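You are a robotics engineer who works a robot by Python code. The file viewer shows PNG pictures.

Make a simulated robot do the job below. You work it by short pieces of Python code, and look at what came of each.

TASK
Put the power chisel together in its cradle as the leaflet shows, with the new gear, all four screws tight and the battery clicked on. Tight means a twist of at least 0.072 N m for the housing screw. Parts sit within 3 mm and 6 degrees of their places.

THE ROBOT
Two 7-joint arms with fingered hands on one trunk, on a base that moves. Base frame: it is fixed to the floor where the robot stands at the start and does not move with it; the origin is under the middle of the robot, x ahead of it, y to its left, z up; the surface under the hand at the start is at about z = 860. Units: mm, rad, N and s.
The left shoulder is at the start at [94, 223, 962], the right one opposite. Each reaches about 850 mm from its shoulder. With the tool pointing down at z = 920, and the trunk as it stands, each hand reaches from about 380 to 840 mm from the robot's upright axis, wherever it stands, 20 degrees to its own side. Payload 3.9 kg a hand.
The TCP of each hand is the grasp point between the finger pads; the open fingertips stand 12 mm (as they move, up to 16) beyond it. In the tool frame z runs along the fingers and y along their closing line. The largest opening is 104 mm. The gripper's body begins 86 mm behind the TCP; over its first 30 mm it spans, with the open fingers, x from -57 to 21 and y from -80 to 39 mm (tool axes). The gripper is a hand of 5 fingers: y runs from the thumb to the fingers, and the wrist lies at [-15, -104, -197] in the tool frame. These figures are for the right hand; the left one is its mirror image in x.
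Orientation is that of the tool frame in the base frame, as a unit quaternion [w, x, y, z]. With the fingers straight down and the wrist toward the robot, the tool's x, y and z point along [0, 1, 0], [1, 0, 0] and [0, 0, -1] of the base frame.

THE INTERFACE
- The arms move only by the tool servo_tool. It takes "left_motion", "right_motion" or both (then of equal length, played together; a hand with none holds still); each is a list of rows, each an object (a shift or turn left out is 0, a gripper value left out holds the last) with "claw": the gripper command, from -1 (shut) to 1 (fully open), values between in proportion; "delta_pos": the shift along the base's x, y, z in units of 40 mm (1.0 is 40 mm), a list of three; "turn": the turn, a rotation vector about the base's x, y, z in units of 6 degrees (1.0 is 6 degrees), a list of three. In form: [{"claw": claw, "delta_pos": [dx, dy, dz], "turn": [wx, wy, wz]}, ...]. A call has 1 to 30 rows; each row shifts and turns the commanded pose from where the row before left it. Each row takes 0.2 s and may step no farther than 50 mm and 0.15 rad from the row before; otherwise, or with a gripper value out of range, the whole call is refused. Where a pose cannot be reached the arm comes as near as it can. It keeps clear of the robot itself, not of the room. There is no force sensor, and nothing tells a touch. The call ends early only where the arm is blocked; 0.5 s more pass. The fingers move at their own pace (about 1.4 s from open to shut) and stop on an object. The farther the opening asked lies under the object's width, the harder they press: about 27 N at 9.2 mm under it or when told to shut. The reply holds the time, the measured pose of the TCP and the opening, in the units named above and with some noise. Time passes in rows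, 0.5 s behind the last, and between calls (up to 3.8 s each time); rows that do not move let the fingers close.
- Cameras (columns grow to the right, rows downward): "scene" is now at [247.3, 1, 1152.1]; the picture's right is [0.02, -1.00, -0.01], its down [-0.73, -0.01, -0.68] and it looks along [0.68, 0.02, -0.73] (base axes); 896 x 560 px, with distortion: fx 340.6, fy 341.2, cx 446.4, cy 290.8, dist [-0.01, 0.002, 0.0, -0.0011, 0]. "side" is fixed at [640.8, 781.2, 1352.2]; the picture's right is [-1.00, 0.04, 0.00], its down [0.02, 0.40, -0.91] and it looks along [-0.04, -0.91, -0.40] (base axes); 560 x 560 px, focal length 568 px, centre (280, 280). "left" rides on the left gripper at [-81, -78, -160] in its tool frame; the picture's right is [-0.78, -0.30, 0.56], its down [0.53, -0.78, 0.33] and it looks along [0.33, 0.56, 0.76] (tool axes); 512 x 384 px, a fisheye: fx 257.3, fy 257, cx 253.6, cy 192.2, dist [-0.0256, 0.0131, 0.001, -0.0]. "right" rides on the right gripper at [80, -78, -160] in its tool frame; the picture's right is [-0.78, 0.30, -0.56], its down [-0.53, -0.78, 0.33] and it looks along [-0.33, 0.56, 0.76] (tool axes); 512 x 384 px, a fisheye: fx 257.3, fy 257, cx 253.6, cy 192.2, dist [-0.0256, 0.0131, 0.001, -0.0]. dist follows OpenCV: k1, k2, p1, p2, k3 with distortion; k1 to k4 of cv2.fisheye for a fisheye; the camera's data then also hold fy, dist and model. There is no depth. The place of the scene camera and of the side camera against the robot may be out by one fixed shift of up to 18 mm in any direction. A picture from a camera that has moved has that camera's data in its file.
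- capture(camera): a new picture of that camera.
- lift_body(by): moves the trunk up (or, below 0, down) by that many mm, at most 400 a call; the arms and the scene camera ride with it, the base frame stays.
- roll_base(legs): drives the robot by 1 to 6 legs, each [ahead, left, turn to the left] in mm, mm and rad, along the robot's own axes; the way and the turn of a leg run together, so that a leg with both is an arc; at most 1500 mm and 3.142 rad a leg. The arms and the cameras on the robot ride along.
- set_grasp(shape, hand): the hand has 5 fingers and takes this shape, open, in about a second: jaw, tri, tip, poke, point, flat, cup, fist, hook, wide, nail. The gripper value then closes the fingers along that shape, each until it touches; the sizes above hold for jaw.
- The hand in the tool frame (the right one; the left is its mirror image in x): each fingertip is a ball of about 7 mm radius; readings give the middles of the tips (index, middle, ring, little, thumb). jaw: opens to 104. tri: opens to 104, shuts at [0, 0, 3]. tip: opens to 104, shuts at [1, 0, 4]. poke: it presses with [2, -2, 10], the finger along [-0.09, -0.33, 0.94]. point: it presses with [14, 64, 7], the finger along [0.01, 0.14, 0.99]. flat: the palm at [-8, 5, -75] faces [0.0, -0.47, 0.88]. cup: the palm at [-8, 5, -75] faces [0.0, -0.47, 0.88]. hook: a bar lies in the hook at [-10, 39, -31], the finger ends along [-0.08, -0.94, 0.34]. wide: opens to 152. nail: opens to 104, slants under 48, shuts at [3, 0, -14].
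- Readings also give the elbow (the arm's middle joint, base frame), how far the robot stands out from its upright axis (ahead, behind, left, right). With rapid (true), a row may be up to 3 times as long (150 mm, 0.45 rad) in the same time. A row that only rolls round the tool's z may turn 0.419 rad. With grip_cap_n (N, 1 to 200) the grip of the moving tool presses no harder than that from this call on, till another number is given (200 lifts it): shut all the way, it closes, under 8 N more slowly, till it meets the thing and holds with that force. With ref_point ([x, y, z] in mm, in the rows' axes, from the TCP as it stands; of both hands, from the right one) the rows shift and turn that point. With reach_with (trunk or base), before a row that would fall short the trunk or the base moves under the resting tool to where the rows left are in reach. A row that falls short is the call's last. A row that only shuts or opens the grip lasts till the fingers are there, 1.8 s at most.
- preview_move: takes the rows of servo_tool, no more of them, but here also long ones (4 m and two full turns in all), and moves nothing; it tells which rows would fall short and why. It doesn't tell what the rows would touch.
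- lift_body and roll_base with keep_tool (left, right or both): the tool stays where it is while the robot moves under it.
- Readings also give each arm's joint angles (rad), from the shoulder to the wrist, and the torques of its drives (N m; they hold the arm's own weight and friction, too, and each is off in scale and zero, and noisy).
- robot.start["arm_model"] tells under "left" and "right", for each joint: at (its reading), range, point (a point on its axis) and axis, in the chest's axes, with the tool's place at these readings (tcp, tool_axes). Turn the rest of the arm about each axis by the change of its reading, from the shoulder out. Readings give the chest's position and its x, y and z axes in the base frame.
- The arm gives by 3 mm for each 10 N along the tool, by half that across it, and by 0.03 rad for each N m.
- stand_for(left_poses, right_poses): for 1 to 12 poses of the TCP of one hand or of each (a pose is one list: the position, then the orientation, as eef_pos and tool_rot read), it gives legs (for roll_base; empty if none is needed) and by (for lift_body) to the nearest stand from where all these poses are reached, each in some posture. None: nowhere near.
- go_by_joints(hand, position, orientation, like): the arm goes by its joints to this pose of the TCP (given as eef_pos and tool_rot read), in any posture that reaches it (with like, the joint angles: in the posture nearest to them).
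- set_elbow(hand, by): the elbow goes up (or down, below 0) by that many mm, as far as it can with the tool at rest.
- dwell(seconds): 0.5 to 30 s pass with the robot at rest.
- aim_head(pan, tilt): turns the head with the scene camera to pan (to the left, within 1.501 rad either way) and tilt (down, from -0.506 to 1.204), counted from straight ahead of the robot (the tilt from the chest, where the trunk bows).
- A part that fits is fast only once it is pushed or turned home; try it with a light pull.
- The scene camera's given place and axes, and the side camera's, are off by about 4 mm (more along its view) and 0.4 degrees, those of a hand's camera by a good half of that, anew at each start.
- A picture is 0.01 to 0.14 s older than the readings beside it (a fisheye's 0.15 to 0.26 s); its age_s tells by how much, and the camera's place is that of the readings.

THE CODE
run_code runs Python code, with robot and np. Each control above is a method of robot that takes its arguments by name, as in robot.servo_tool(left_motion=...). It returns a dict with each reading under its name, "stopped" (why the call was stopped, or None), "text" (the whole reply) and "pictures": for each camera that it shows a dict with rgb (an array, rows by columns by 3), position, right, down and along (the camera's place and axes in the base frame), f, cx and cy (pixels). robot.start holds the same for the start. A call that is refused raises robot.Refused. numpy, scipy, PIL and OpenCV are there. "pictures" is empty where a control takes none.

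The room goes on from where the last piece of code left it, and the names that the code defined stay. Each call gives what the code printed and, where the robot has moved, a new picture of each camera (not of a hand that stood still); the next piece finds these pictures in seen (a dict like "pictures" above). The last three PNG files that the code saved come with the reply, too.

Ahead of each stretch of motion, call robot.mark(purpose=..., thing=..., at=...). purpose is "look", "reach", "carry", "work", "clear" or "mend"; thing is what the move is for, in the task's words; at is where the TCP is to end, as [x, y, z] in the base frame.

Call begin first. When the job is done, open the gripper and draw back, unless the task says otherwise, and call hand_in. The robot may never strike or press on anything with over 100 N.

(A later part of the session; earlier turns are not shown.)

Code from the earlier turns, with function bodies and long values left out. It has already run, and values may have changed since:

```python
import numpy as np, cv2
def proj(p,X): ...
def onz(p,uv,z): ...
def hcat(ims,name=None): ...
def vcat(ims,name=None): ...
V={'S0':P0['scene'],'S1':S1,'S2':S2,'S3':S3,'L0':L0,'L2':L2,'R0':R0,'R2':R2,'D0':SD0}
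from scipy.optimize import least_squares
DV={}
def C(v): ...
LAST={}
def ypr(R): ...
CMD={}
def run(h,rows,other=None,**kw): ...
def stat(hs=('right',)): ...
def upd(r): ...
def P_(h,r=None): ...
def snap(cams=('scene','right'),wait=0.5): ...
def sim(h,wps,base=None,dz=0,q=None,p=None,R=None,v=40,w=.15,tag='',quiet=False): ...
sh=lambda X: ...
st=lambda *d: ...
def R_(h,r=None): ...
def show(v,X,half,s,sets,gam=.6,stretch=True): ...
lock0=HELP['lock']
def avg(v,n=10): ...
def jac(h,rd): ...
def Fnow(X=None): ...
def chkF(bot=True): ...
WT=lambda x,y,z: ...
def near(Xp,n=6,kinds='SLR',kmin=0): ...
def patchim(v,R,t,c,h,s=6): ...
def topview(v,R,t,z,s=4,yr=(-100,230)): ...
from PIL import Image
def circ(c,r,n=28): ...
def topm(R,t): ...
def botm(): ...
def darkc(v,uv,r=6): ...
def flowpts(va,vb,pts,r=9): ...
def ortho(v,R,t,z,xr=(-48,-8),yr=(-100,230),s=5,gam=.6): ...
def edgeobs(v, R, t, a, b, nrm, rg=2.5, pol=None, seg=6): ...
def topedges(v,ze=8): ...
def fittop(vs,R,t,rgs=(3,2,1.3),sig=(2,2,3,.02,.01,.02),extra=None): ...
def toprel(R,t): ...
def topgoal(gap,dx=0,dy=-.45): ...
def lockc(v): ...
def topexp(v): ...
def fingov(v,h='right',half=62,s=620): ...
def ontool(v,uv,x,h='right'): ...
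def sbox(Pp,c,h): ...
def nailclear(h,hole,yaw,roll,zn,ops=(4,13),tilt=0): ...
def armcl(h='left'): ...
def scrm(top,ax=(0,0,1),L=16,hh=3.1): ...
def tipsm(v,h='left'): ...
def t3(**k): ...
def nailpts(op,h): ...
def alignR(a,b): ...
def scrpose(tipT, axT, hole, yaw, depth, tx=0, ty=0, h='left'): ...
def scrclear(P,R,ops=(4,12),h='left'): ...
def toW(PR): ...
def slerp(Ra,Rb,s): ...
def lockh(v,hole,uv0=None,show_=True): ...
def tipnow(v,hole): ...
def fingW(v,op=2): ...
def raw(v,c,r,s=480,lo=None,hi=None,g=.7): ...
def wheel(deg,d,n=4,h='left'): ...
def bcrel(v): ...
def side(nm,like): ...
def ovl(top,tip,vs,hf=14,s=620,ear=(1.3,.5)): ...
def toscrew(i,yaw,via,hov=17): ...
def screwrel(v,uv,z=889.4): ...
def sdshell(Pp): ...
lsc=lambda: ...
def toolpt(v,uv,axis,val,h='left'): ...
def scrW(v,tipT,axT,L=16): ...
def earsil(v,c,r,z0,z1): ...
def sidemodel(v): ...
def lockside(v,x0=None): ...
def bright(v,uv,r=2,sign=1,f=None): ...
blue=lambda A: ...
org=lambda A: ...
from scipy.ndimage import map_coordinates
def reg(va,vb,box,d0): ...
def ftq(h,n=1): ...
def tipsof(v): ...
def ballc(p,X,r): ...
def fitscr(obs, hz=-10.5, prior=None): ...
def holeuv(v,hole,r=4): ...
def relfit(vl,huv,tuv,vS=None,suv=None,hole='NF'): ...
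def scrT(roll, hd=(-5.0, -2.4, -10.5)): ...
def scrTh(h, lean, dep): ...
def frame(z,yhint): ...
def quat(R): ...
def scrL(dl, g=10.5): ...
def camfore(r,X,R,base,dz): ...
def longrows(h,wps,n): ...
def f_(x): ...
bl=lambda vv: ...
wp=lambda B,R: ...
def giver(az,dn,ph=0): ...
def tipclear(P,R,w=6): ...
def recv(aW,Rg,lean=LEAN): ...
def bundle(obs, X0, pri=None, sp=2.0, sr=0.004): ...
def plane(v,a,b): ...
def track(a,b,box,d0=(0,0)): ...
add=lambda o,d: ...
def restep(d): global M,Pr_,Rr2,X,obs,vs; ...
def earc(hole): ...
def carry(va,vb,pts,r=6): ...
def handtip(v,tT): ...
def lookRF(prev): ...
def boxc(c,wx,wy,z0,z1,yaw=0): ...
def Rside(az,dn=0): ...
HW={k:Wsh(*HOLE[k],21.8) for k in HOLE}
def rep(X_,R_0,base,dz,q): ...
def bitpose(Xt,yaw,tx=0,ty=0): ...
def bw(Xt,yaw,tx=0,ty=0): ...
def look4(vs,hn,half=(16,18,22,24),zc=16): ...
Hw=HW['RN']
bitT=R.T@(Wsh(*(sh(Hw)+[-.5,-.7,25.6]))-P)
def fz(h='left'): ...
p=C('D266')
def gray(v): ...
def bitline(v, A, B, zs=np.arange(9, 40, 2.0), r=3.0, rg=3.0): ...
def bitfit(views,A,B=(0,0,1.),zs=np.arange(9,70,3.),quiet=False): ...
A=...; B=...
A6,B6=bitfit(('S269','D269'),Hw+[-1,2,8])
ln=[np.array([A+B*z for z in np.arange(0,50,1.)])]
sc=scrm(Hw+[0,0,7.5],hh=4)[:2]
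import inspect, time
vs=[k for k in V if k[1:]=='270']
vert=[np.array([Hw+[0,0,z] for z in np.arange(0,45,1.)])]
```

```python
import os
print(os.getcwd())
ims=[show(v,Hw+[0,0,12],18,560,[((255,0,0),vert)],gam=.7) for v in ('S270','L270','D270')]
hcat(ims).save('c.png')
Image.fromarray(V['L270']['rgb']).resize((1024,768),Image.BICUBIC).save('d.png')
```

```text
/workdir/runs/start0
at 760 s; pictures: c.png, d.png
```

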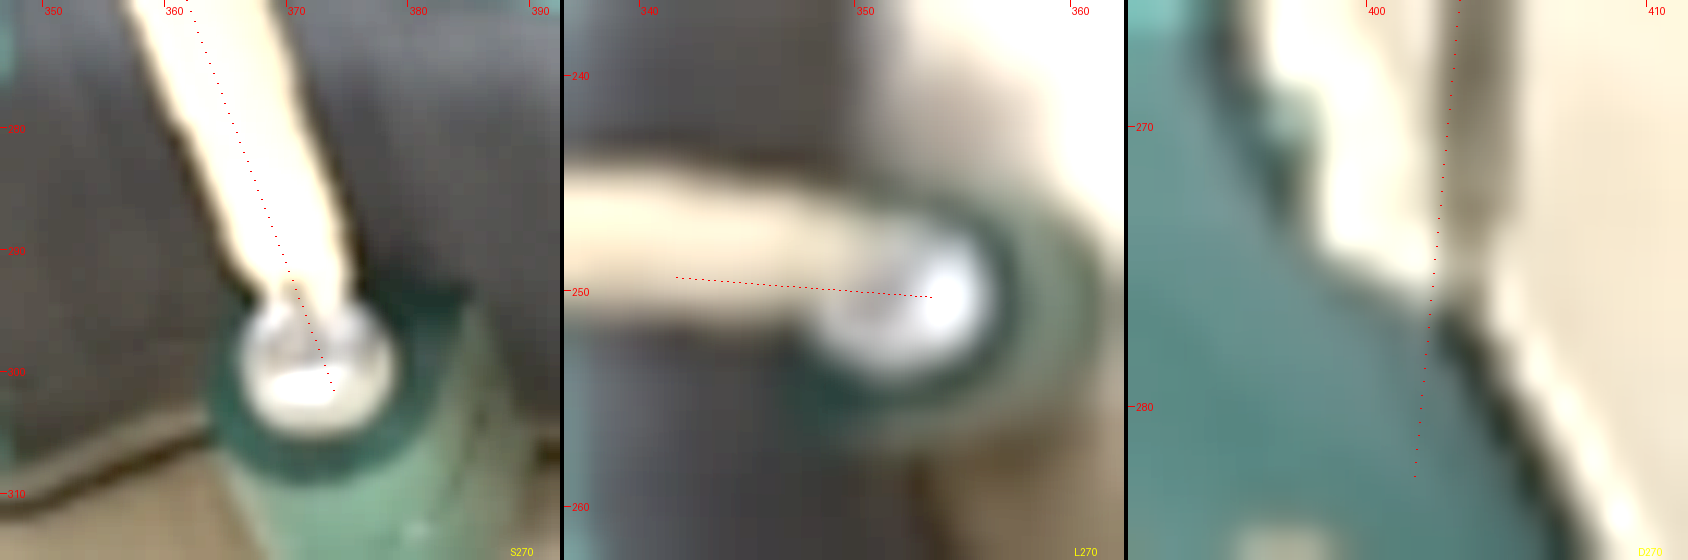

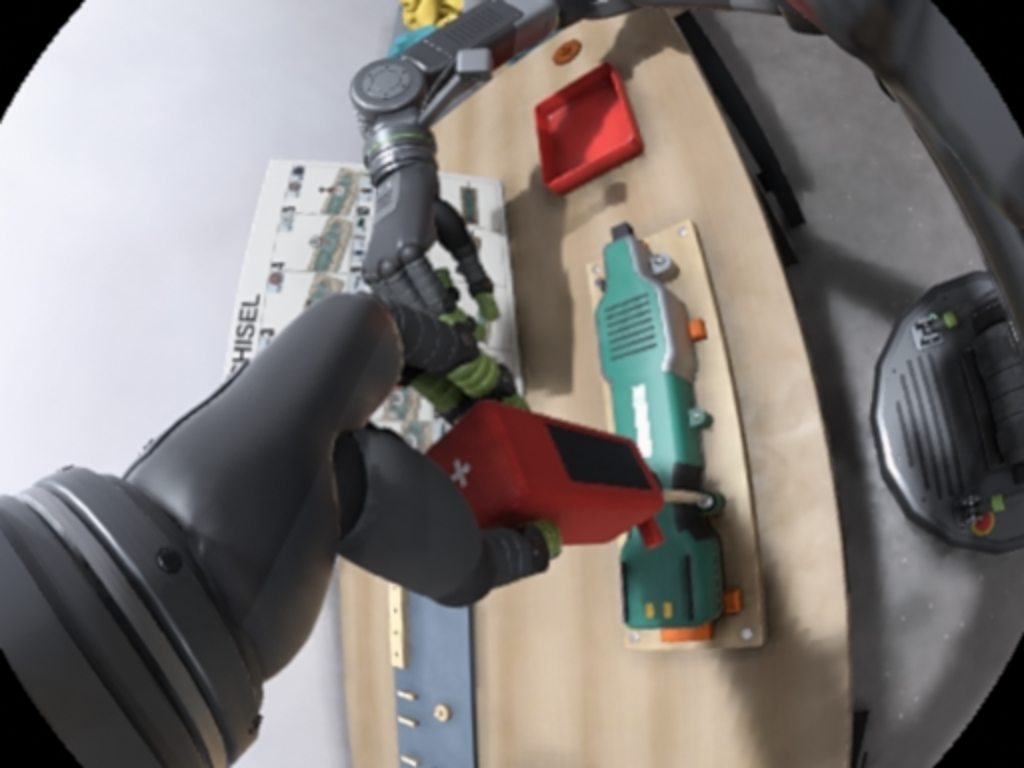

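```python
robot.mark(purpose='mend',thing='housing screw (near rear)',at=[376,-183.5,1107])
run('left',[st(2.0,2.0,0)])
stat(['left']); print(fz().round(1))
vs=snap(('left','scene','side','right'),wait=0.5)
for v in vs[:3]: avg(v,5)
print('tip by reading', (P_('left')+R_('left')@bitT-Hw).round(2))
print({k:(v if k in DV else None) for k in ['S270','L270','D270','S268','L269']})
print({k:DV[k].round(4) for k in DV if k[1:] in ('268','269','270')})
```

```text
left t 761.0 [ 376.76 -184.38 1106.63] ypr [-70.07   0.97   9.9 ] open 31.1 q [ 2.56  0.73 -1.21  1.83  2.13 -1.53  0.11] m-c [ 1.16 -1.3   1.76]
[-0.1 -0.3 -0.1]
views ['L271', 'S271', 'D271', 'R271']
tip by reading [ 1.07  1.44 10.55]
{'S270': 'D271', 'L270': 'D271', 'D270': None, 'S268': None, 'L269': None}
{'S269': array([-0.01,  0.01,  0.13,  0.  ,  0.  ,  0.  ]), 'S270': array([-0.01, -0.03,  0.11, -0.  ,  0.  ,  0.  ]), 'L270': array([-0.36, -0.26,  0.22, -0.  ,  0.  ,  0.  ])}
at 761 s; pictures: scene, side
```

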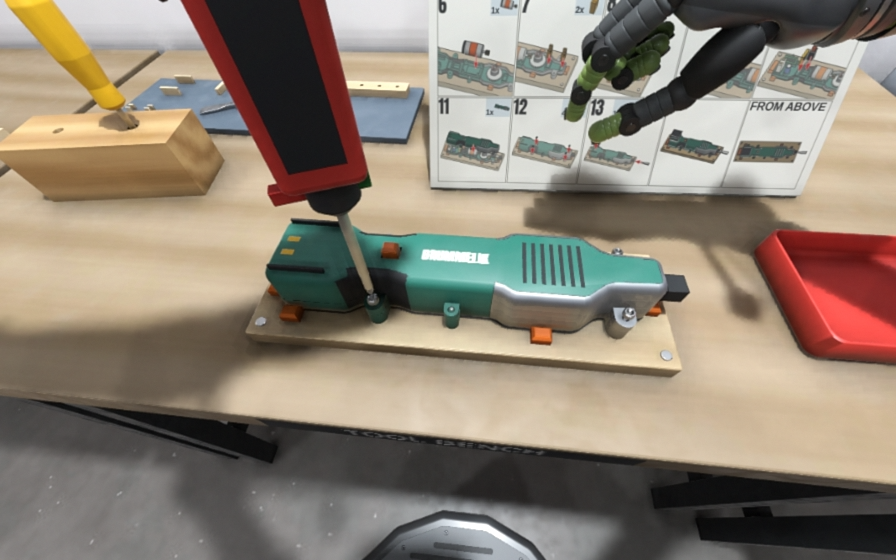

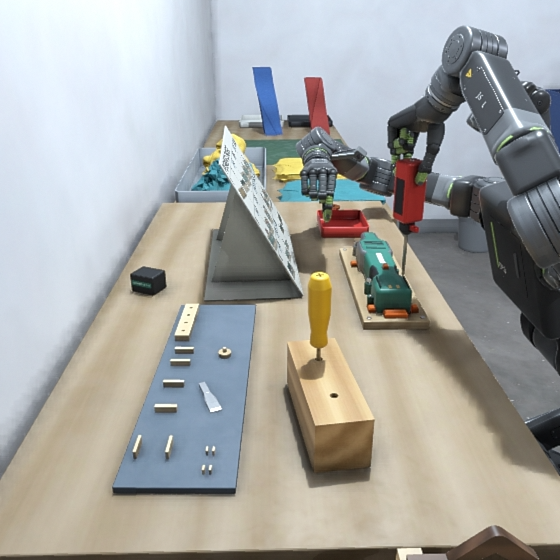

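```python
lockc('S271'); lockc('L271')
A,B=bitfit(['S271','L271','D271'],P_('left')+R_('left')@bitT+[-1,-2,-2])
print('axis at Z=6:',(A+B*((Hw[2]+6-A[2])/B[2])-Hw).round(2),'tilt',np.degrees(B[:2]).round(2))
ax=[np.array([A+B*z for z in np.arange(-8,40,1.)])]
ims=[show(v,Hw+[0,0,10],14,560,[((255,0,0),vert),((0,0,255),ax)],gam=1.3) for v in ('S271','L271','D271')]
hcat(ims).save('c.png')
```

```text
S271 2 holes; px before [ 0.   0.  -0.2 -0. ] after [ 0.  0. -0.  0.]
[-0.02  0.01  0.07 -0.    0.   -0.  ]
L271 3 holes; px before [-0.2 -0.2 -0.1  0.1 -0.4 -0.2] after [ 0.  -0.   0.1  0.1 -0.2 -0.1]
[ 0.08 -0.07  0.11 -0.    0.    0.  ]
median res [-0.15, 0.22, -0.15]
axis at Z=6: [-0.95 -0.55  6.  ] tilt [1.47 0.62]
at 761 s; pictures: c.png
```

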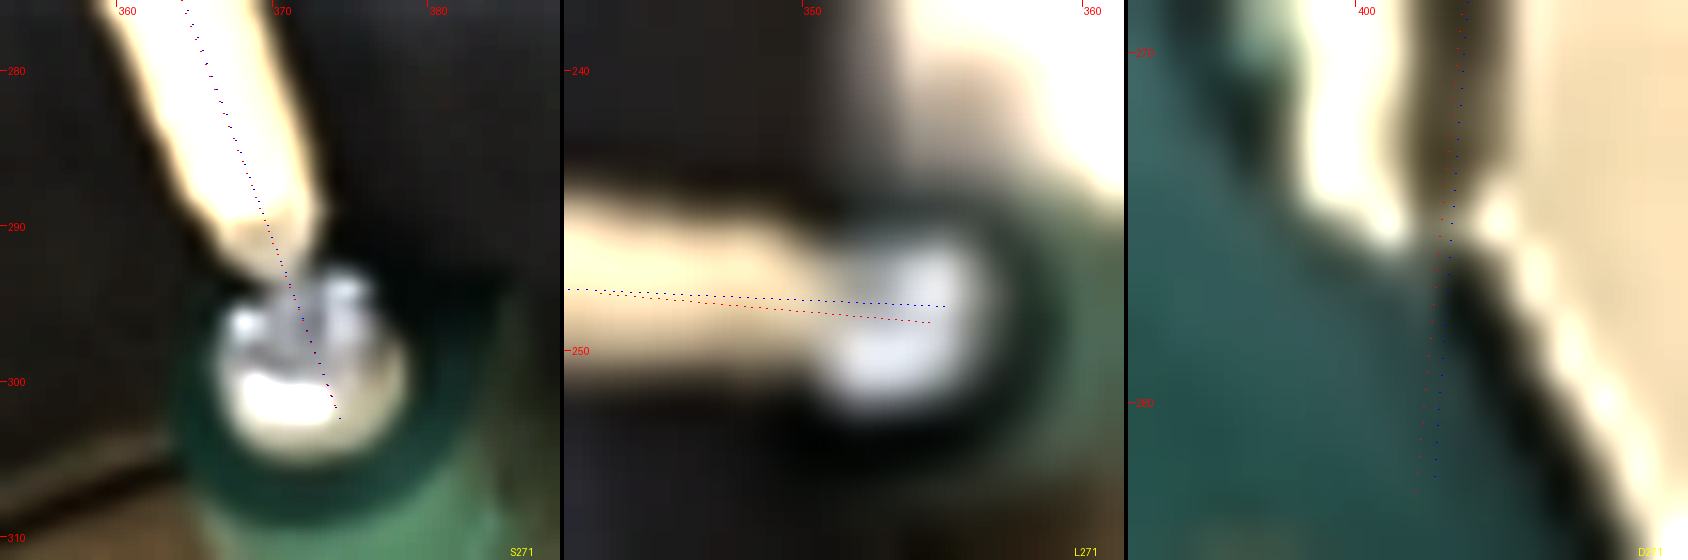

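```python
TL0=np.array(LAST['left_joint torques'])
robot.mark(purpose='work',thing='housing screw (near rear)',at=[376.5,-184,1093])
run('left',[st(0.3,0.7,-2.0),st(0,0,-2.0),st(0,0,-1.5)])
stat(['left']); print(fz().round(1))
print('tip by reading', (P_('left')+R_('left')@bitT-Hw).round(2))
vs=snap(('left','scene','side'),wait=0)
lockc(vs[0]); lockc(vs[1])
A,B=bitfit(vs,A+[0,0,-5])
print('axis at Z=6:',(A+B*((Hw[2]+6-A[2])/B[2])-Hw).round(2),'tilt',np.degrees(B[:2]).round(2))
ax=[np.array([A+B*z for z in np.arange(-8,40,1.)])]
ims=[show(v,Hw+[0,0,10],14,560,[((255,0,0),vert),((0,0,255),ax)],gam=1.3) for v in vs]
hcat(ims).save('c.png')
```

```text
left t 762.3 [ 375.98 -183.92 1102.68] ypr [-70.04   0.98   9.98] open 31.1 q [ 2.55  0.73 -1.21  1.85  2.13 -1.52  0.11] m-c [ 0.07 -1.54  3.31]
[-0.4  0.3  0.5]
tip by reading [0.48 2.13 6.57]
views ['L272', 'S272', 'D272']
L272 3 holes; px before [-0.9 -0.3 -0.6 -0.3 -0.9 -0.1] after [-0.1 -0.1  0.2 -0.1 -0.2  0.1]
[-0.57 -0.15  0.25 -0.    0.   -0.  ]
S272 2 holes; px before [-0.1 -0.  -0.2 -0. ] after [-0. -0. -0. -0.]
[-0.04 -0.    0.01 -0.    0.   -0.  ]
median res [0.08, -0.08, -0.1]
axis at Z=6: [0.15 0.09 6.  ] tilt [ 0.5  -0.09]
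at 762 s; pictures: scene, left, side, c.png
```

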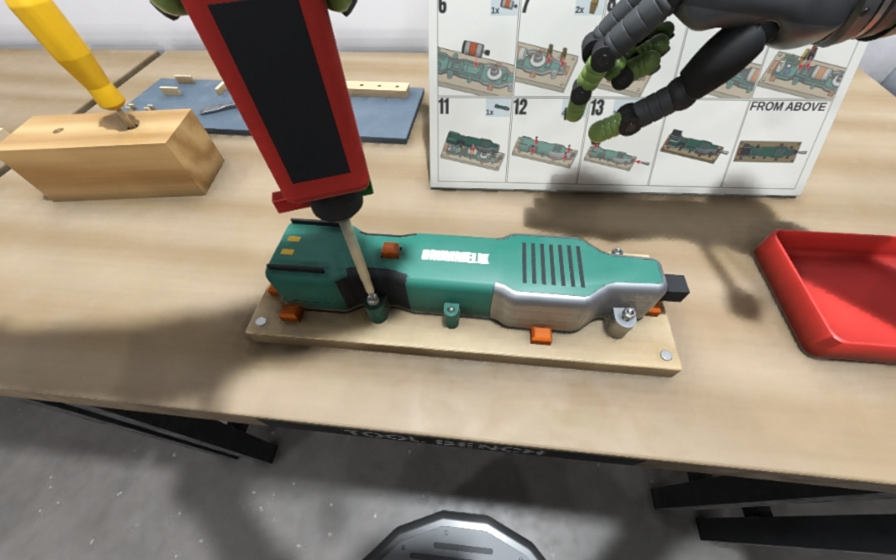

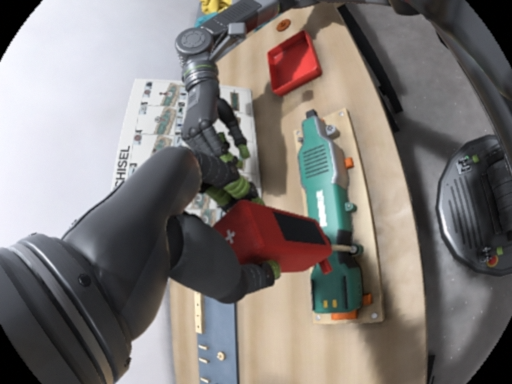

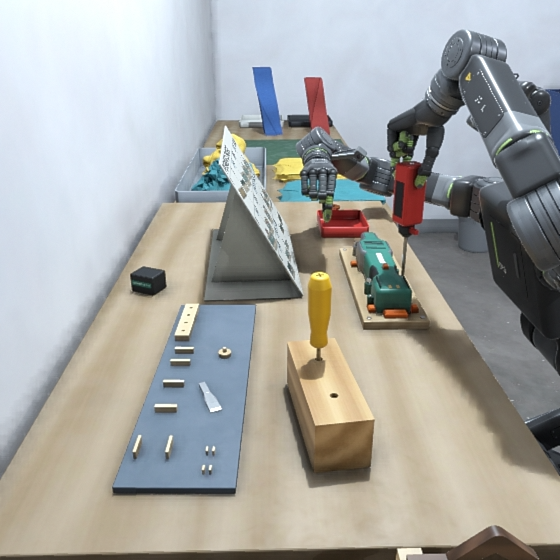

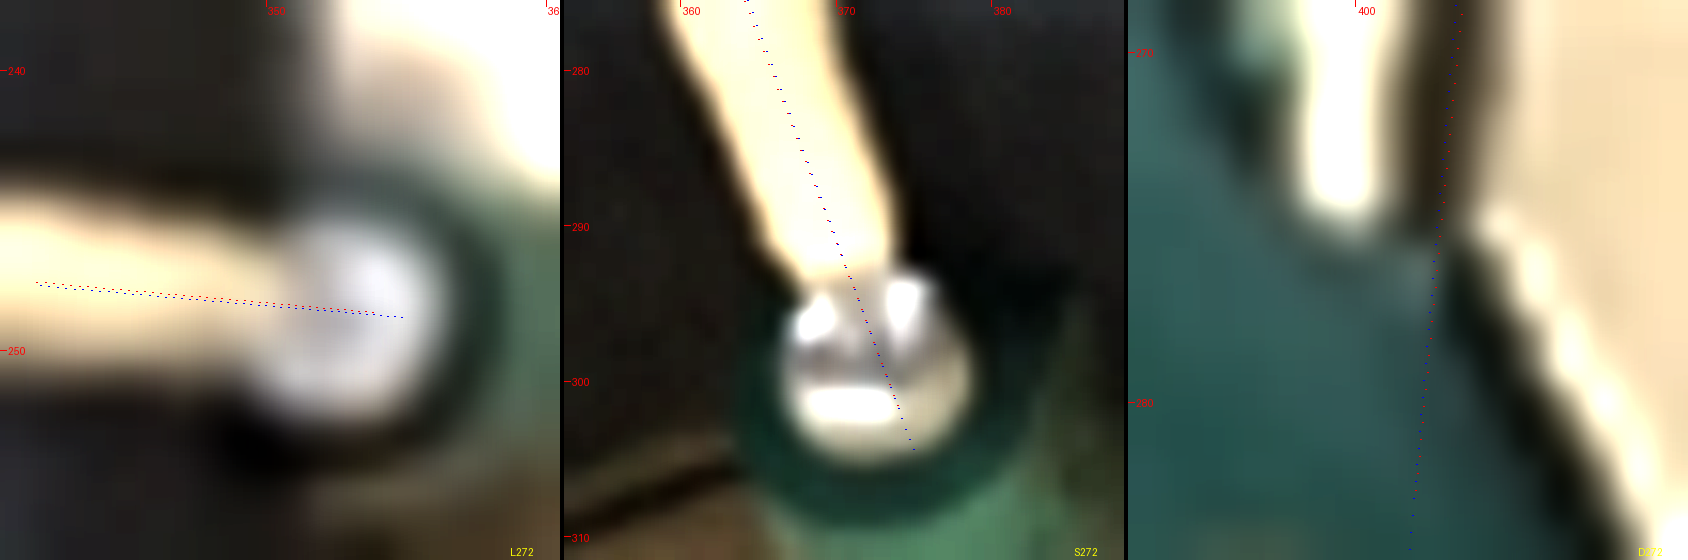

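```python
def look3(hn,A,wait=0,cams=('left','scene','side'),zc=8):
    Hw=HW[hn]; vs=snap(cams,wait=wait)
    for v in vs:
        if v[0] in 'LSR':
            try: lockc(v)
            except Exception as e: print('lock',v,e)
    A,B=bitfit(vs,A)
    print('axis at Z=6:',(A+B*((Hw[2]+6-A[2])/B[2])-Hw).round(2),'tilt',np.degrees(B[:2]).round(2))
    ax=[np.array([A+B*z for z in np.arange(-8,40,1.)])]; vert=[np.array([Hw+[0,0,z] for z in np.arange(0,45,1.)])]
    hcat([show(v,Hw+[0,0,zc],14,480,[((255,0,0),vert),((0,0,255),ax)],gam=1.2) for v in vs]).save('c.png'); return A,B,vs
run('left',[st(0,0,-2.5)])
stat(['left']); print(fz().round(1))
print('tip by reading', (P_('left')+R_('left')@bitT-Hw).round(2))
A,B,vs=look3('RN',A)
```

```text
left t 763.0 [ 376.23 -184.2  1098.36] ypr [-70.11   1.07   9.93] open 31.1 q [ 2.55  0.74 -1.21  1.85  2.12 -1.52  0.12] m-c [ 0.33 -1.82  1.49]
[-0.6  0.2  0.9]
tip by reading [0.46 2.1  2.25]
views ['L273', 'S273', 'D273']
L273 3 holes; px before [-0.6 -0.5 -0.9 -0.9 -1.3 -0.7] after [ 0.   0.   0.1 -0.1 -0.2  0. ]
[-0.8  -0.47 -0.66 -0.    0.    0.  ]
S273 2 holes; px before [ 0.   0.  -0.2 -0.2] after [ 0.  0. -0. -0.]
[-0.02 -0.02  0.09 -0.    0.    0.  ]
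median res [0.23, -0.08, -0.13]
axis at Z=6: [-0.83 -0.58  6.  ] tilt [1.25 0.4 ]
at 763 s; pictures: scene, side, c.png
```

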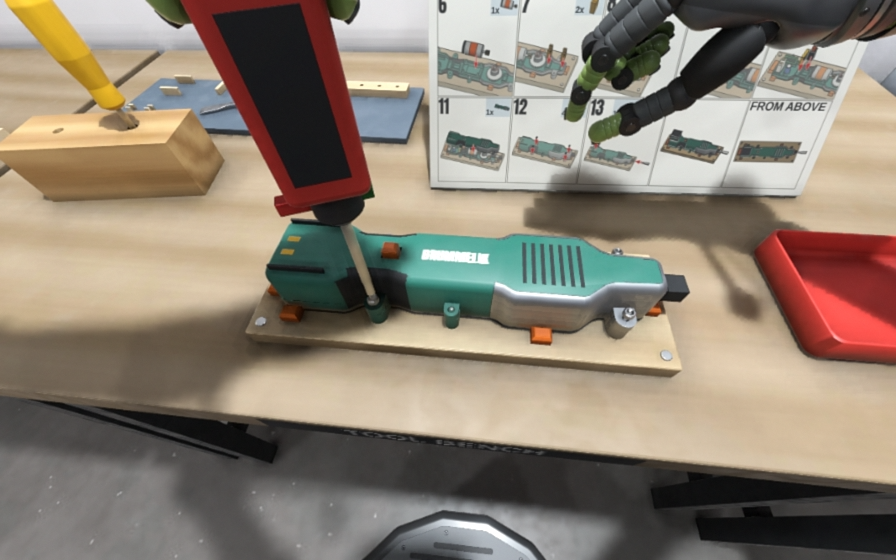

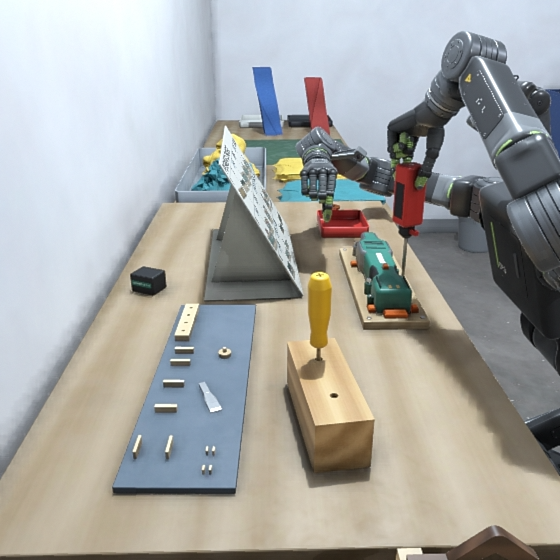

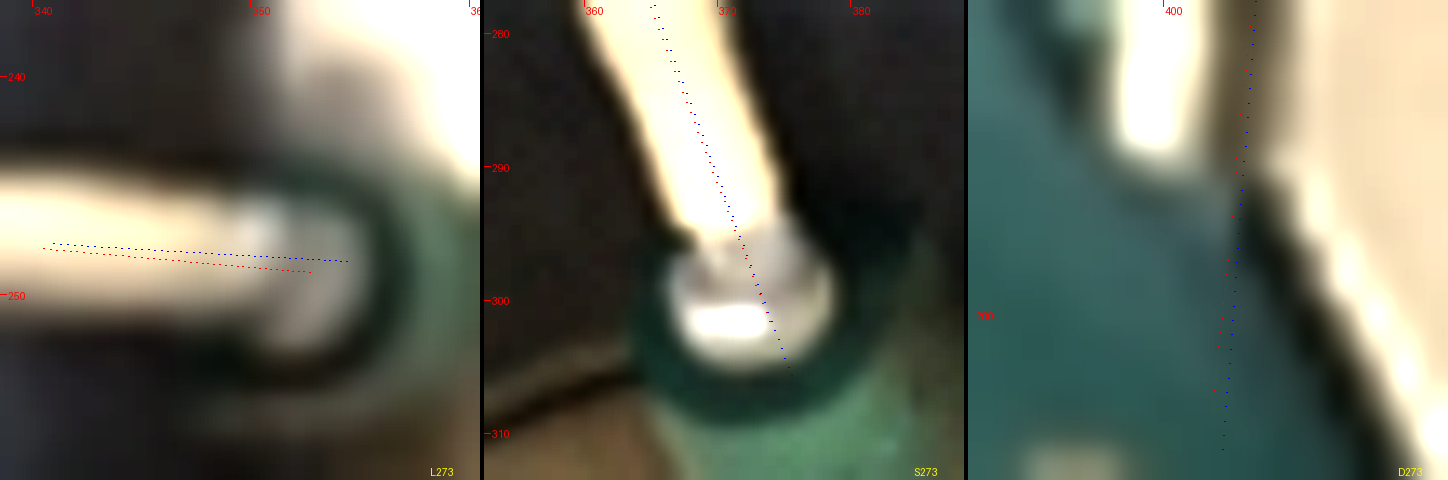

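```python
run('left',[st(0.3,0.3,-2.5)])
stat(['left']); print(fz().round(1))
print('tip by reading', (P_('left')+R_('left')@bitT-Hw).round(2))
A,B,vs=look3('RN',A)
```

```text
left t 763.4 [ 375.69 -182.51 1098.67] ypr [-69.99   0.94  10.  ] open 31.1 q [ 2.55  0.74 -1.21  1.86  2.12 -1.52  0.12] m-c [-0.52 -0.42  4.3 ]
[-0.5  0.3  3.5]
tip by reading [0.3  3.44 2.55]
views ['L274', 'S274', 'D274']
L274 3 holes; px before [-0.8 -1.2 -0.4 -0.7 -0.8 -0.4] after [-0.1 -0.1  0.2 -0.1 -0.2  0.2]
[-0.28 -0.63  0.88 -0.    0.   -0.  ]
S274 2 holes; px before [ 0.1  0.  -0.2 -0. ] after [ 0.1  0.  -0.1  0. ]
[-0.    0.01  0.12 -0.    0.   -0.  ]
median res [0.1, -0.06, -0.13]
axis at Z=6: [-0.54  0.15  6.  ] tilt [1.03 0.14]
at 763 s; pictures: scene, side, c.png
```

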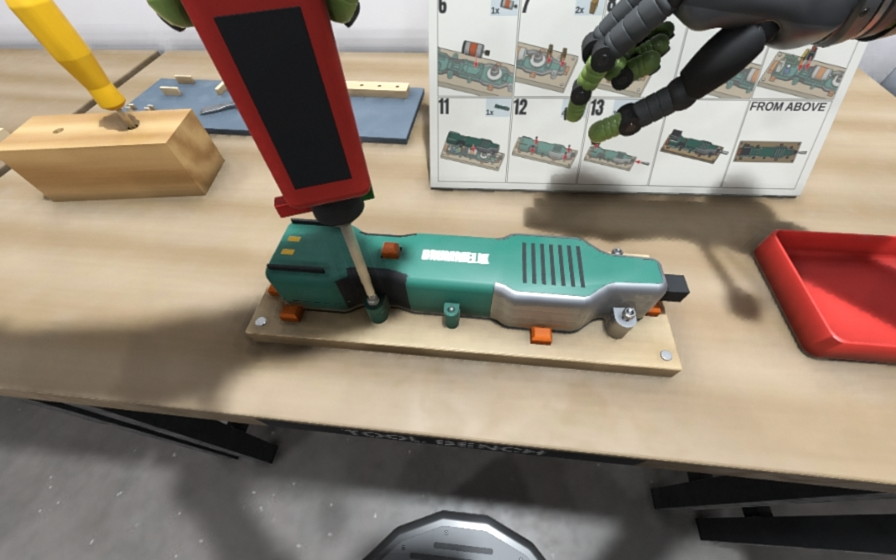

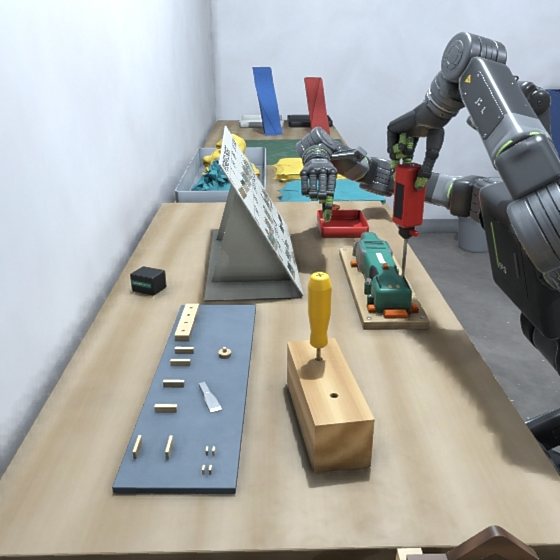

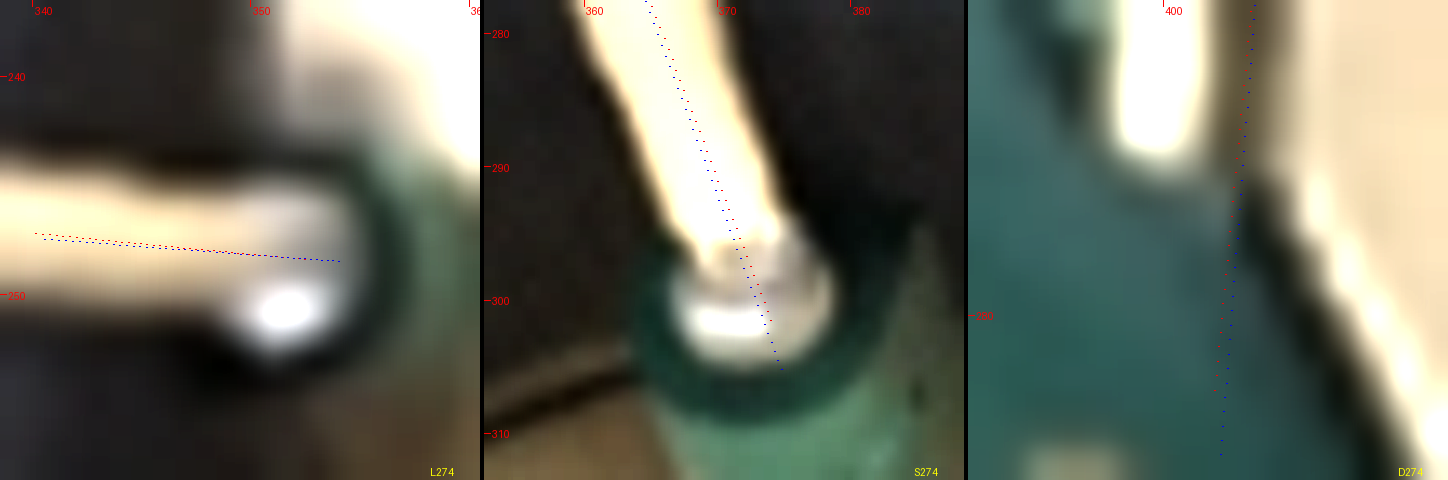

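```python
def rep(tag=''):
    print(tag,'t',round(LAST['time'],1) if 'time' in LAST else '', 'F',fz().round(1),'tip',(P_('left')+R_('left')@bitT-Hw).round(1),'cmd z',round((CMD['left'][0]+CMD['left'][1]@bitT-Hw)[2],1),'ypr',np.round(ypr(R_('left')),2),'tau7',round(LAST['left_joint torques'][6],3),'tau5',round(LAST['left_joint torques'][4],3))
print([k for k in LAST.keys()])
rep('before')
run('left',[st(0,0,-2),st(0,0,-2)]); rep('pushed')
A,B,vs=look3('RN',A)
upd(robot.dwell(seconds=0.5)); rep('dwell')
```

```text
['stopped', 'text', 'time', 'left_eef_pos', 'left_tool_rot', 'left_opening', 'left_shape', 'left_fingertips', 'left_joint angles', 'left_joint torques', 'left_elbow', 'right_eef_pos', 'right_tool_rot', 'right_opening', 'right_shape', 'right_fingertips', 'right_joint angles', 'right_joint torques', 'right_elbow', "left joints allow a turn about the tool's z of", 'trunk travel left (down, up)', 'robot x, y, heading', 'stands out', 'chest position', 'chest axes', 'head pan, tilt', 'pictures']
before t 763.4 F [-0.5  0.3  3.5] tip [0.3 3.4 2.6] cmd z -1.7 ypr [-69.99   0.94  10.  ] tau7 -0.1 tau5 -0.33
pushed t 764.1 F [-0.8  0.7 14.7] tip [2.5 2.1 0.9] cmd z -5.7 ypr [-69.93   0.83   9.95] tau7 -0.2 tau5 0.04
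views ['L275', 'S275', 'D275']
L275 3 holes; px before [-0.2 -1.2 -0.5 -0.7 -0.8 -0.4] after [ 0.  -0.1  0.2 -0.  -0.2  0.1]
[ 0.01 -0.63  0.58 -0.    0.    0.  ]
S275 2 holes; px before [0.3 0.  0.  0. ] after [ 0.1  0.  -0.   0. ]
[ 0.03  0.02  0.12  0.   -0.    0.  ]
median res [0.1, -0.1, -0.1]
axis at Z=6: [-0.58 -0.02  6.  ] tilt [1.36 0.14]
dwell t 768.9 F [-0.7  0.8  9.5] tip [ 2.1  1.5 -0.4] cmd z -5.7 ypr [-69.85   0.81  10.06] tau7 -0.19 tau5 -0.06
at 770 s; pictures: scene, left, side, c.png
```

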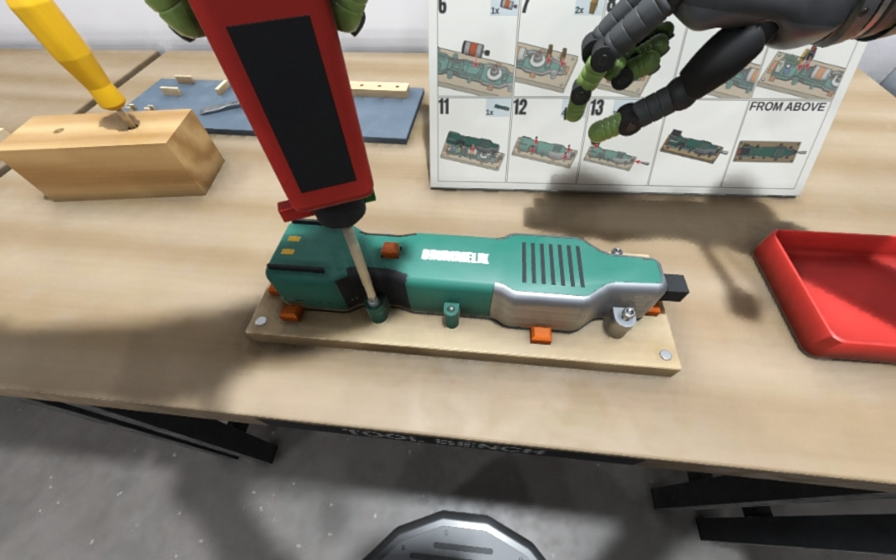

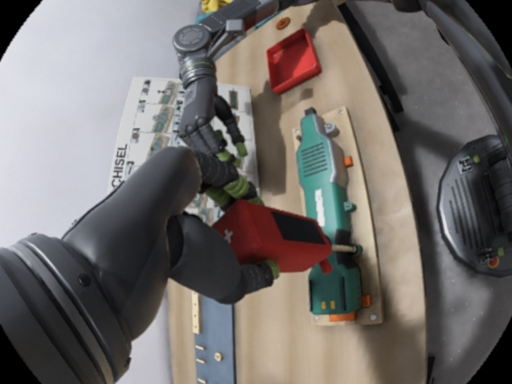

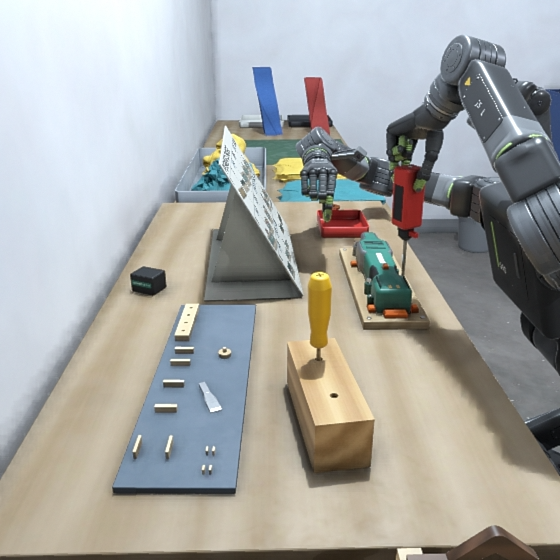

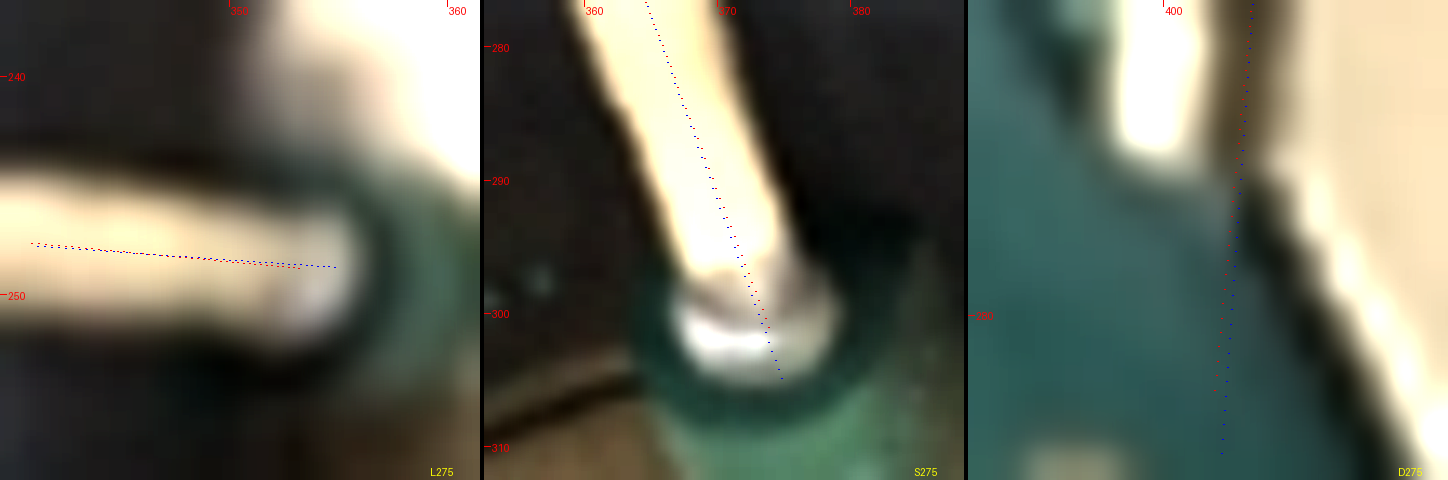

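```python
upd(robot.dwell(seconds=0.5)); rep('now')
vs=snap(('left','scene','side'),wait=0)
lockc(vs[1]); lockc(vs[0])
rep('now')
def headc(Hw,ztop,d=(0,0)):
    th=np.linspace(0,2*np.pi,48,endpoint=False); c=np.c_[np.cos(th),np.sin(th),0*th]
    return [Hw+[d[0],d[1],ztop]+4*c, Hw+[d[0],d[1],ztop-3.1]+4*c]
ims=[show(v,Hw+[0,0,4],11,420,[((255,0,0),[Hw+8*np.c_[np.cos(np.linspace(0,6.28,60)),np.sin(np.linspace(0,6.28,60)),np.zeros(60)]]),((0,0,255),headc(Hw,3.1,(-.5,0))[1:])],gam=1.0) for v in ('S271','S274','S275',vs[1])]
ims2=[raw(v,(320,205),50,420,0,255,1) if False else Image.fromarray(V[v]['rgb']).crop((270,150,380,260)).resize((420,420),Image.BICUBIC) for v in ('S271','S274','S275',vs[1])]
vcat([hcat(ims),hcat(ims2)]).save('c.png')
```

```text
now t 772.1 F [-0.5  0.5  9.4] tip [ 1.2  0.5 -2.3] cmd z -5.7 ypr [-69.95   0.77   9.92] tau7 -0.18 tau5 -0.05
views ['L276', 'S276', 'D276']
S276 2 holes; px before [ 0.1  0.  -0.2 -0. ] after [ 0.1  0.  -0.1  0. ]
[-0.    0.01  0.12 -0.    0.   -0.  ]
L276 2 holes; px before [-0.6 -1.8  0.  -1.1] after [-0.1 -0.1  0.1  0. ]
[ 0.05 -1.05  1.13 -0.    0.   -0.  ]
now t 772.1 F [-0.5  0.5  9.4] tip [ 1.2  0.5 -2.3] cmd z -5.7 ypr [-69.95   0.77   9.92] tau7 -0.18 tau5 -0.05
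at 774 s; pictures: scene, side, c.png
```

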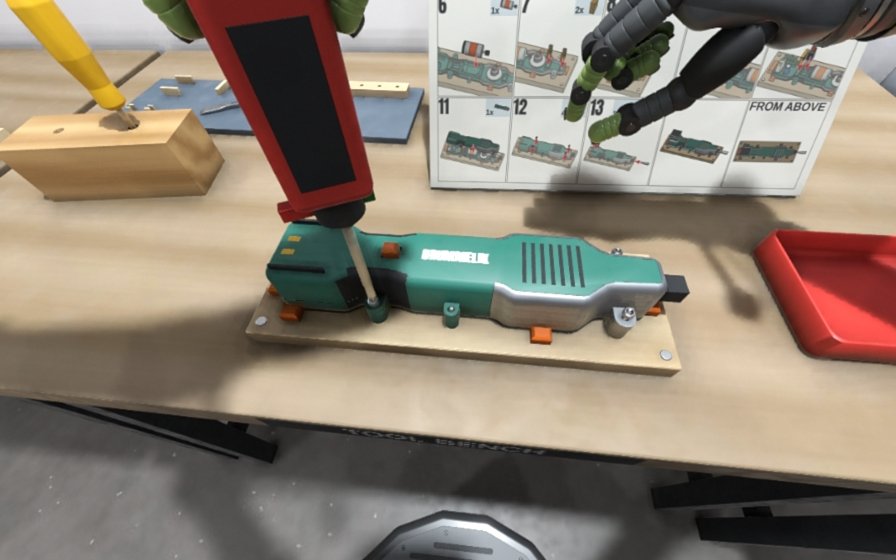

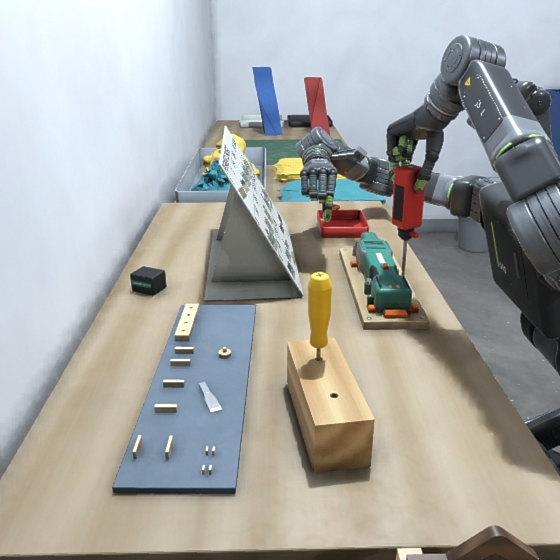

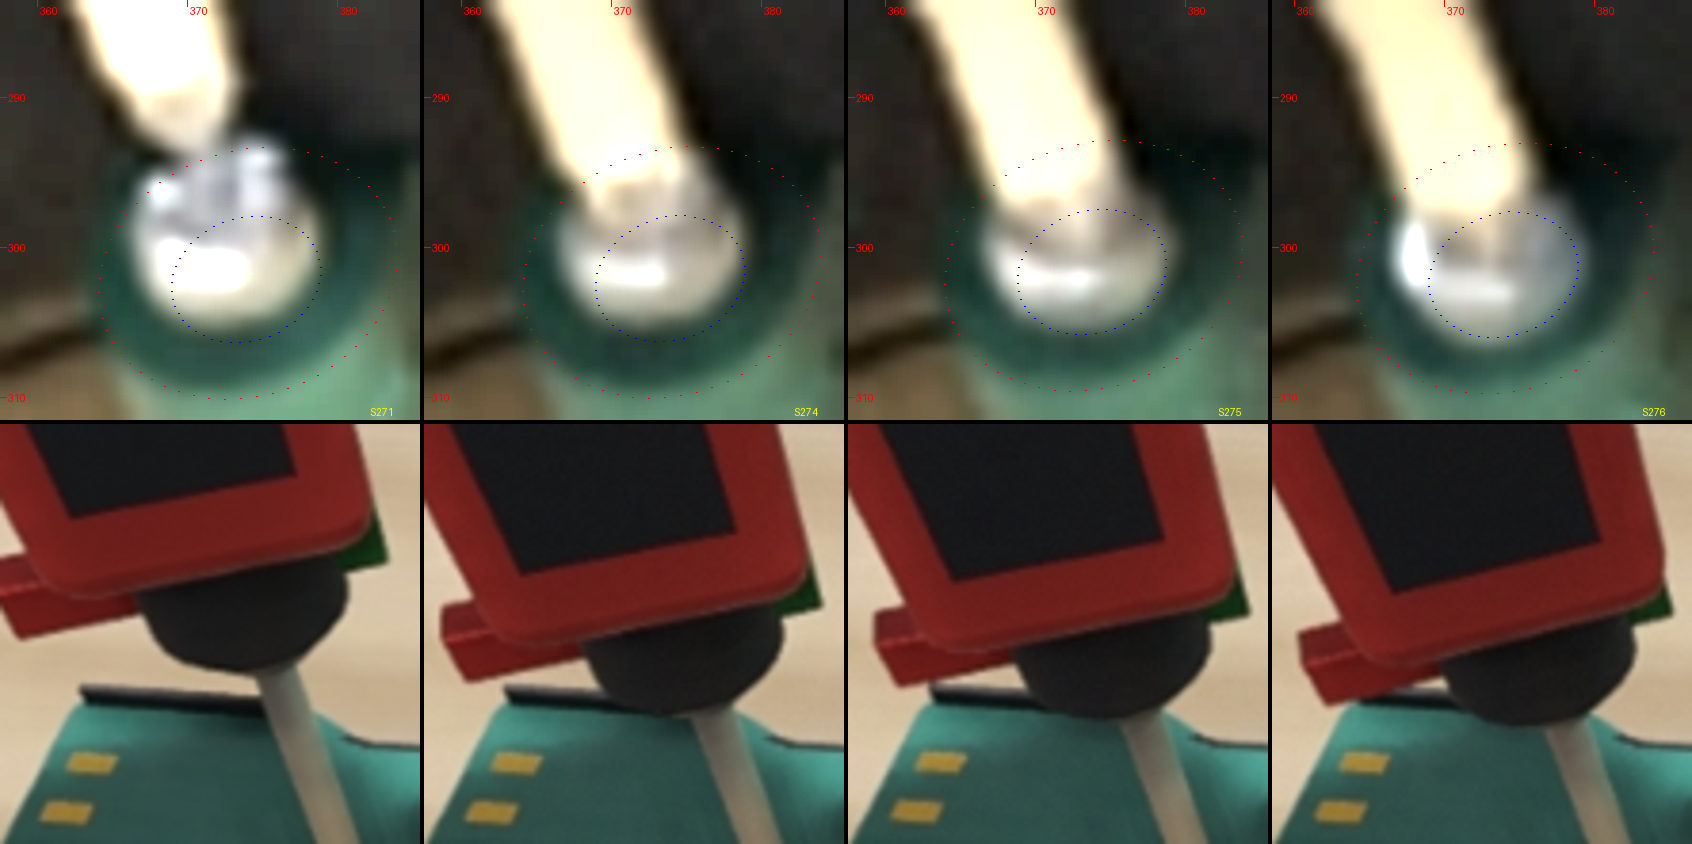

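```python
def wrench(h,rd,tau0,X):
    A,Pn,tcp=jac(h,rd); J=np.c_[np.cross(A,(np.array(X)-Pn)/1000),A[:,2]]; d=np.array(rd[h+'_joint torques'])-np.array(tau0)
    w=np.array([1/.35,1/.45,1/.25,1/.2,1/.06,1/.1,1/.04]); F=np.linalg.lstsq(-J*w[:,None],d*w,rcond=None)[0]; cov=np.linalg.inv((J*w[:,None]).T@(J*w[:,None])); return F,np.sqrt(np.diag(cov))
print(wrench('left',LAST,TL0,Hw+[0,0,4]))
for v in ('S272','S273','S274','S275'): print(v,wrench('left',V[v]['rd'],TL0,Hw+[0,0,4])[0].round(3))
run('left',[st(0,0,-2.2),st(0,0,0),st(0,0,0)]); rep('pushed'); print(wrench('left',LAST,TL0,Hw+[0,0,4])[0].round(3))
vs=snap(('scene',),wait=0)
ims2=[Image.fromarray(V[v]['rgb']).crop((270,150,380,260)).resize((420,420),Image.BICUBIC) for v in ('S274','S276',vs[0])]
ims=[Image.fromarray(V[v]['rgb']).crop((358,285,388,315)).resize((420,420),Image.BICUBIC) for v in ('S274','S276',vs[0])]
vcat([hcat(ims),hcat(ims2)]).save('c.png')
```

```text
(array([-0.52,  0.6 ,  9.44,  0.12]), array([0.18, 0.3 , 0.64, 0.05]))
S272 [-0.4   0.29  0.49 -0.04]
S273 [-0.56  0.29  0.88  0.08]
S274 [-0.51  0.34  3.48 -0.  ]
S275 [-0.82  0.82 14.68  0.07]
pushed t 777.2 F [-0.8  1.2 14.7] tip [ 2.3  2.3 -3.3] cmd z -7.9 ypr [-69.77   0.77  10.02] tau7 -0.18 tau5 0.09
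[-0.85  1.35 14.71  0.11]
views ['S277']
at 779 s; pictures: scene, side, c.png
```

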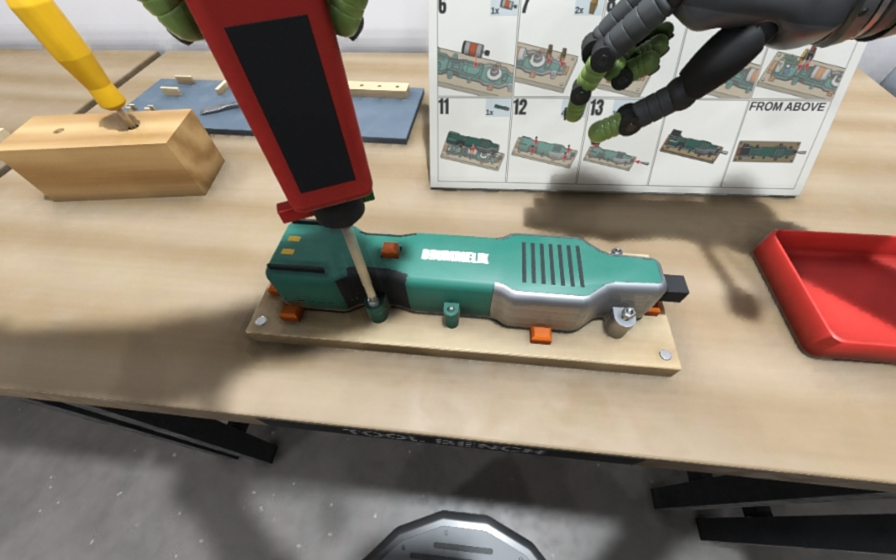

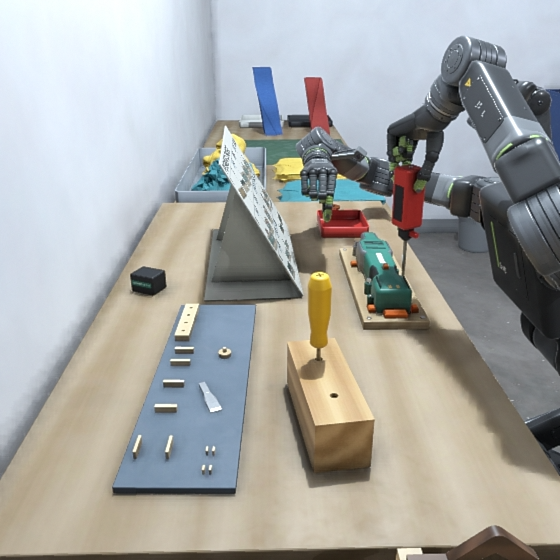

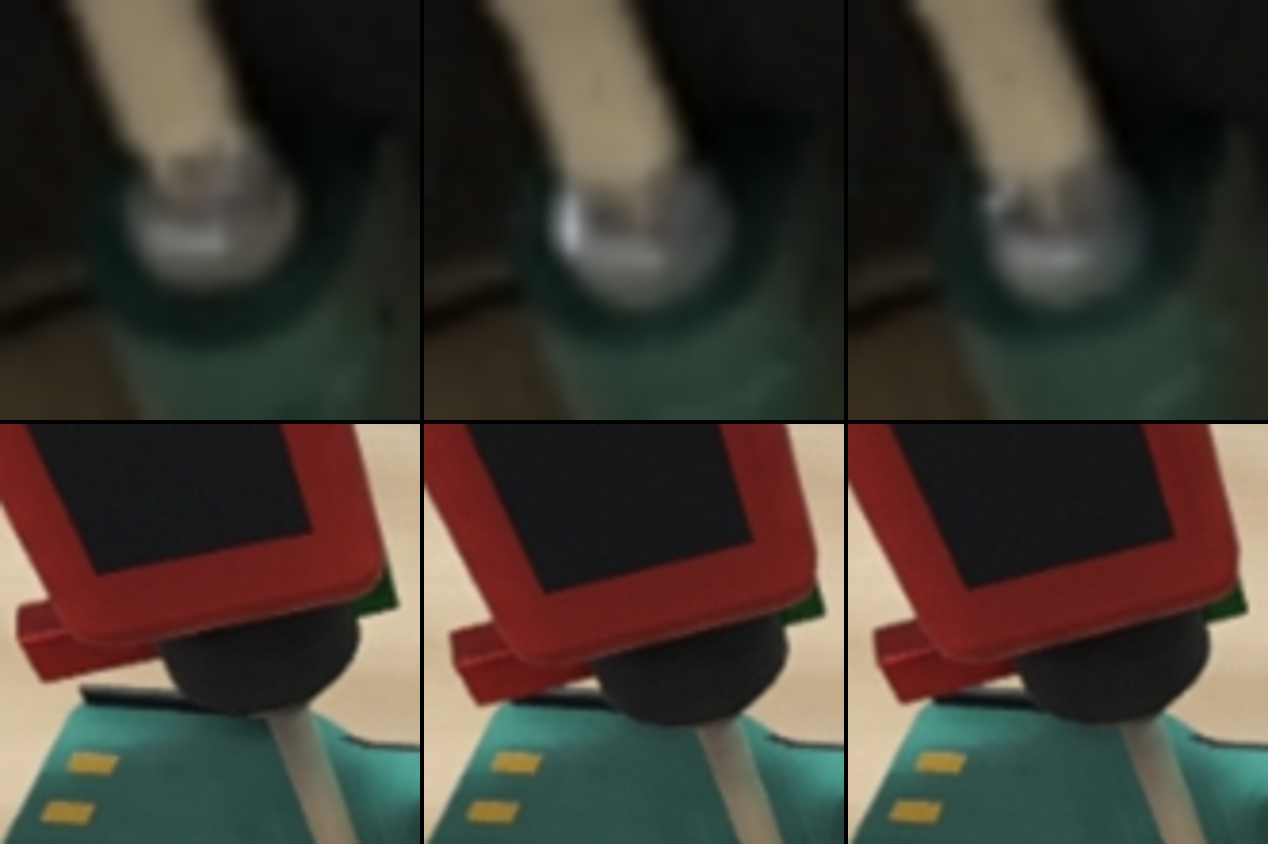

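```python
cmdtip=lambda: CMD['left'][0]+CMD['left'][1]@bitT
print((cmdtip()-Hw).round(2), (V['L275']['position']-Hw).round(0))
offc=np.r_[(cmdtip()-Hw)[:2]-[-.55,.1],0]; print(offc)
Rc_=CMD['left'][1].copy()
def wtip(X,R=None):
    R=Rc_ if R is None else R; return (np.array(X,float)-R@bitT,R,None)
t0=cmdtip(); H2=HW['RF']
wps=[wtip(t0+[0,0,22]),wtip(t0+[3,0,50]),wtip(t0+[18,0,66]),wtip(H2+offc+[-14,0,57]),wtip(H2+offc+[-1,0,42]),wtip(H2+offc+[0,0,19])]
try: print(sim('left',wps))
except Exception as e: print('sim',e)
print([ (w_[0]+w_[1]@bitT).round(0) for w_ in wps])
```

```text
[ 0.02  3.88 -7.93] [-122.   35.  342.]
[0.57 3.78 0.  ]
 rows 4 ikerr 0.000 margin (0.37, 1, 1) {} q [ 2.5   0.65 -1.25  1.62  2.06 -1.55 -0.06] elbow [ 303.  131. 1131.]
[ 2.5   0.65 -1.25  1.62  2.06 -1.55 -0.06]
[array([ 373., -180.,  914.]), array([ 376., -180.,  942.]), array([ 391., -180.,  958.]), array([ 424., -181.,  957.]), array([ 437., -181.,  942.]), array([ 438., -181.,  919.])]
at 779 s; pictures: none, as the robot has not moved
```

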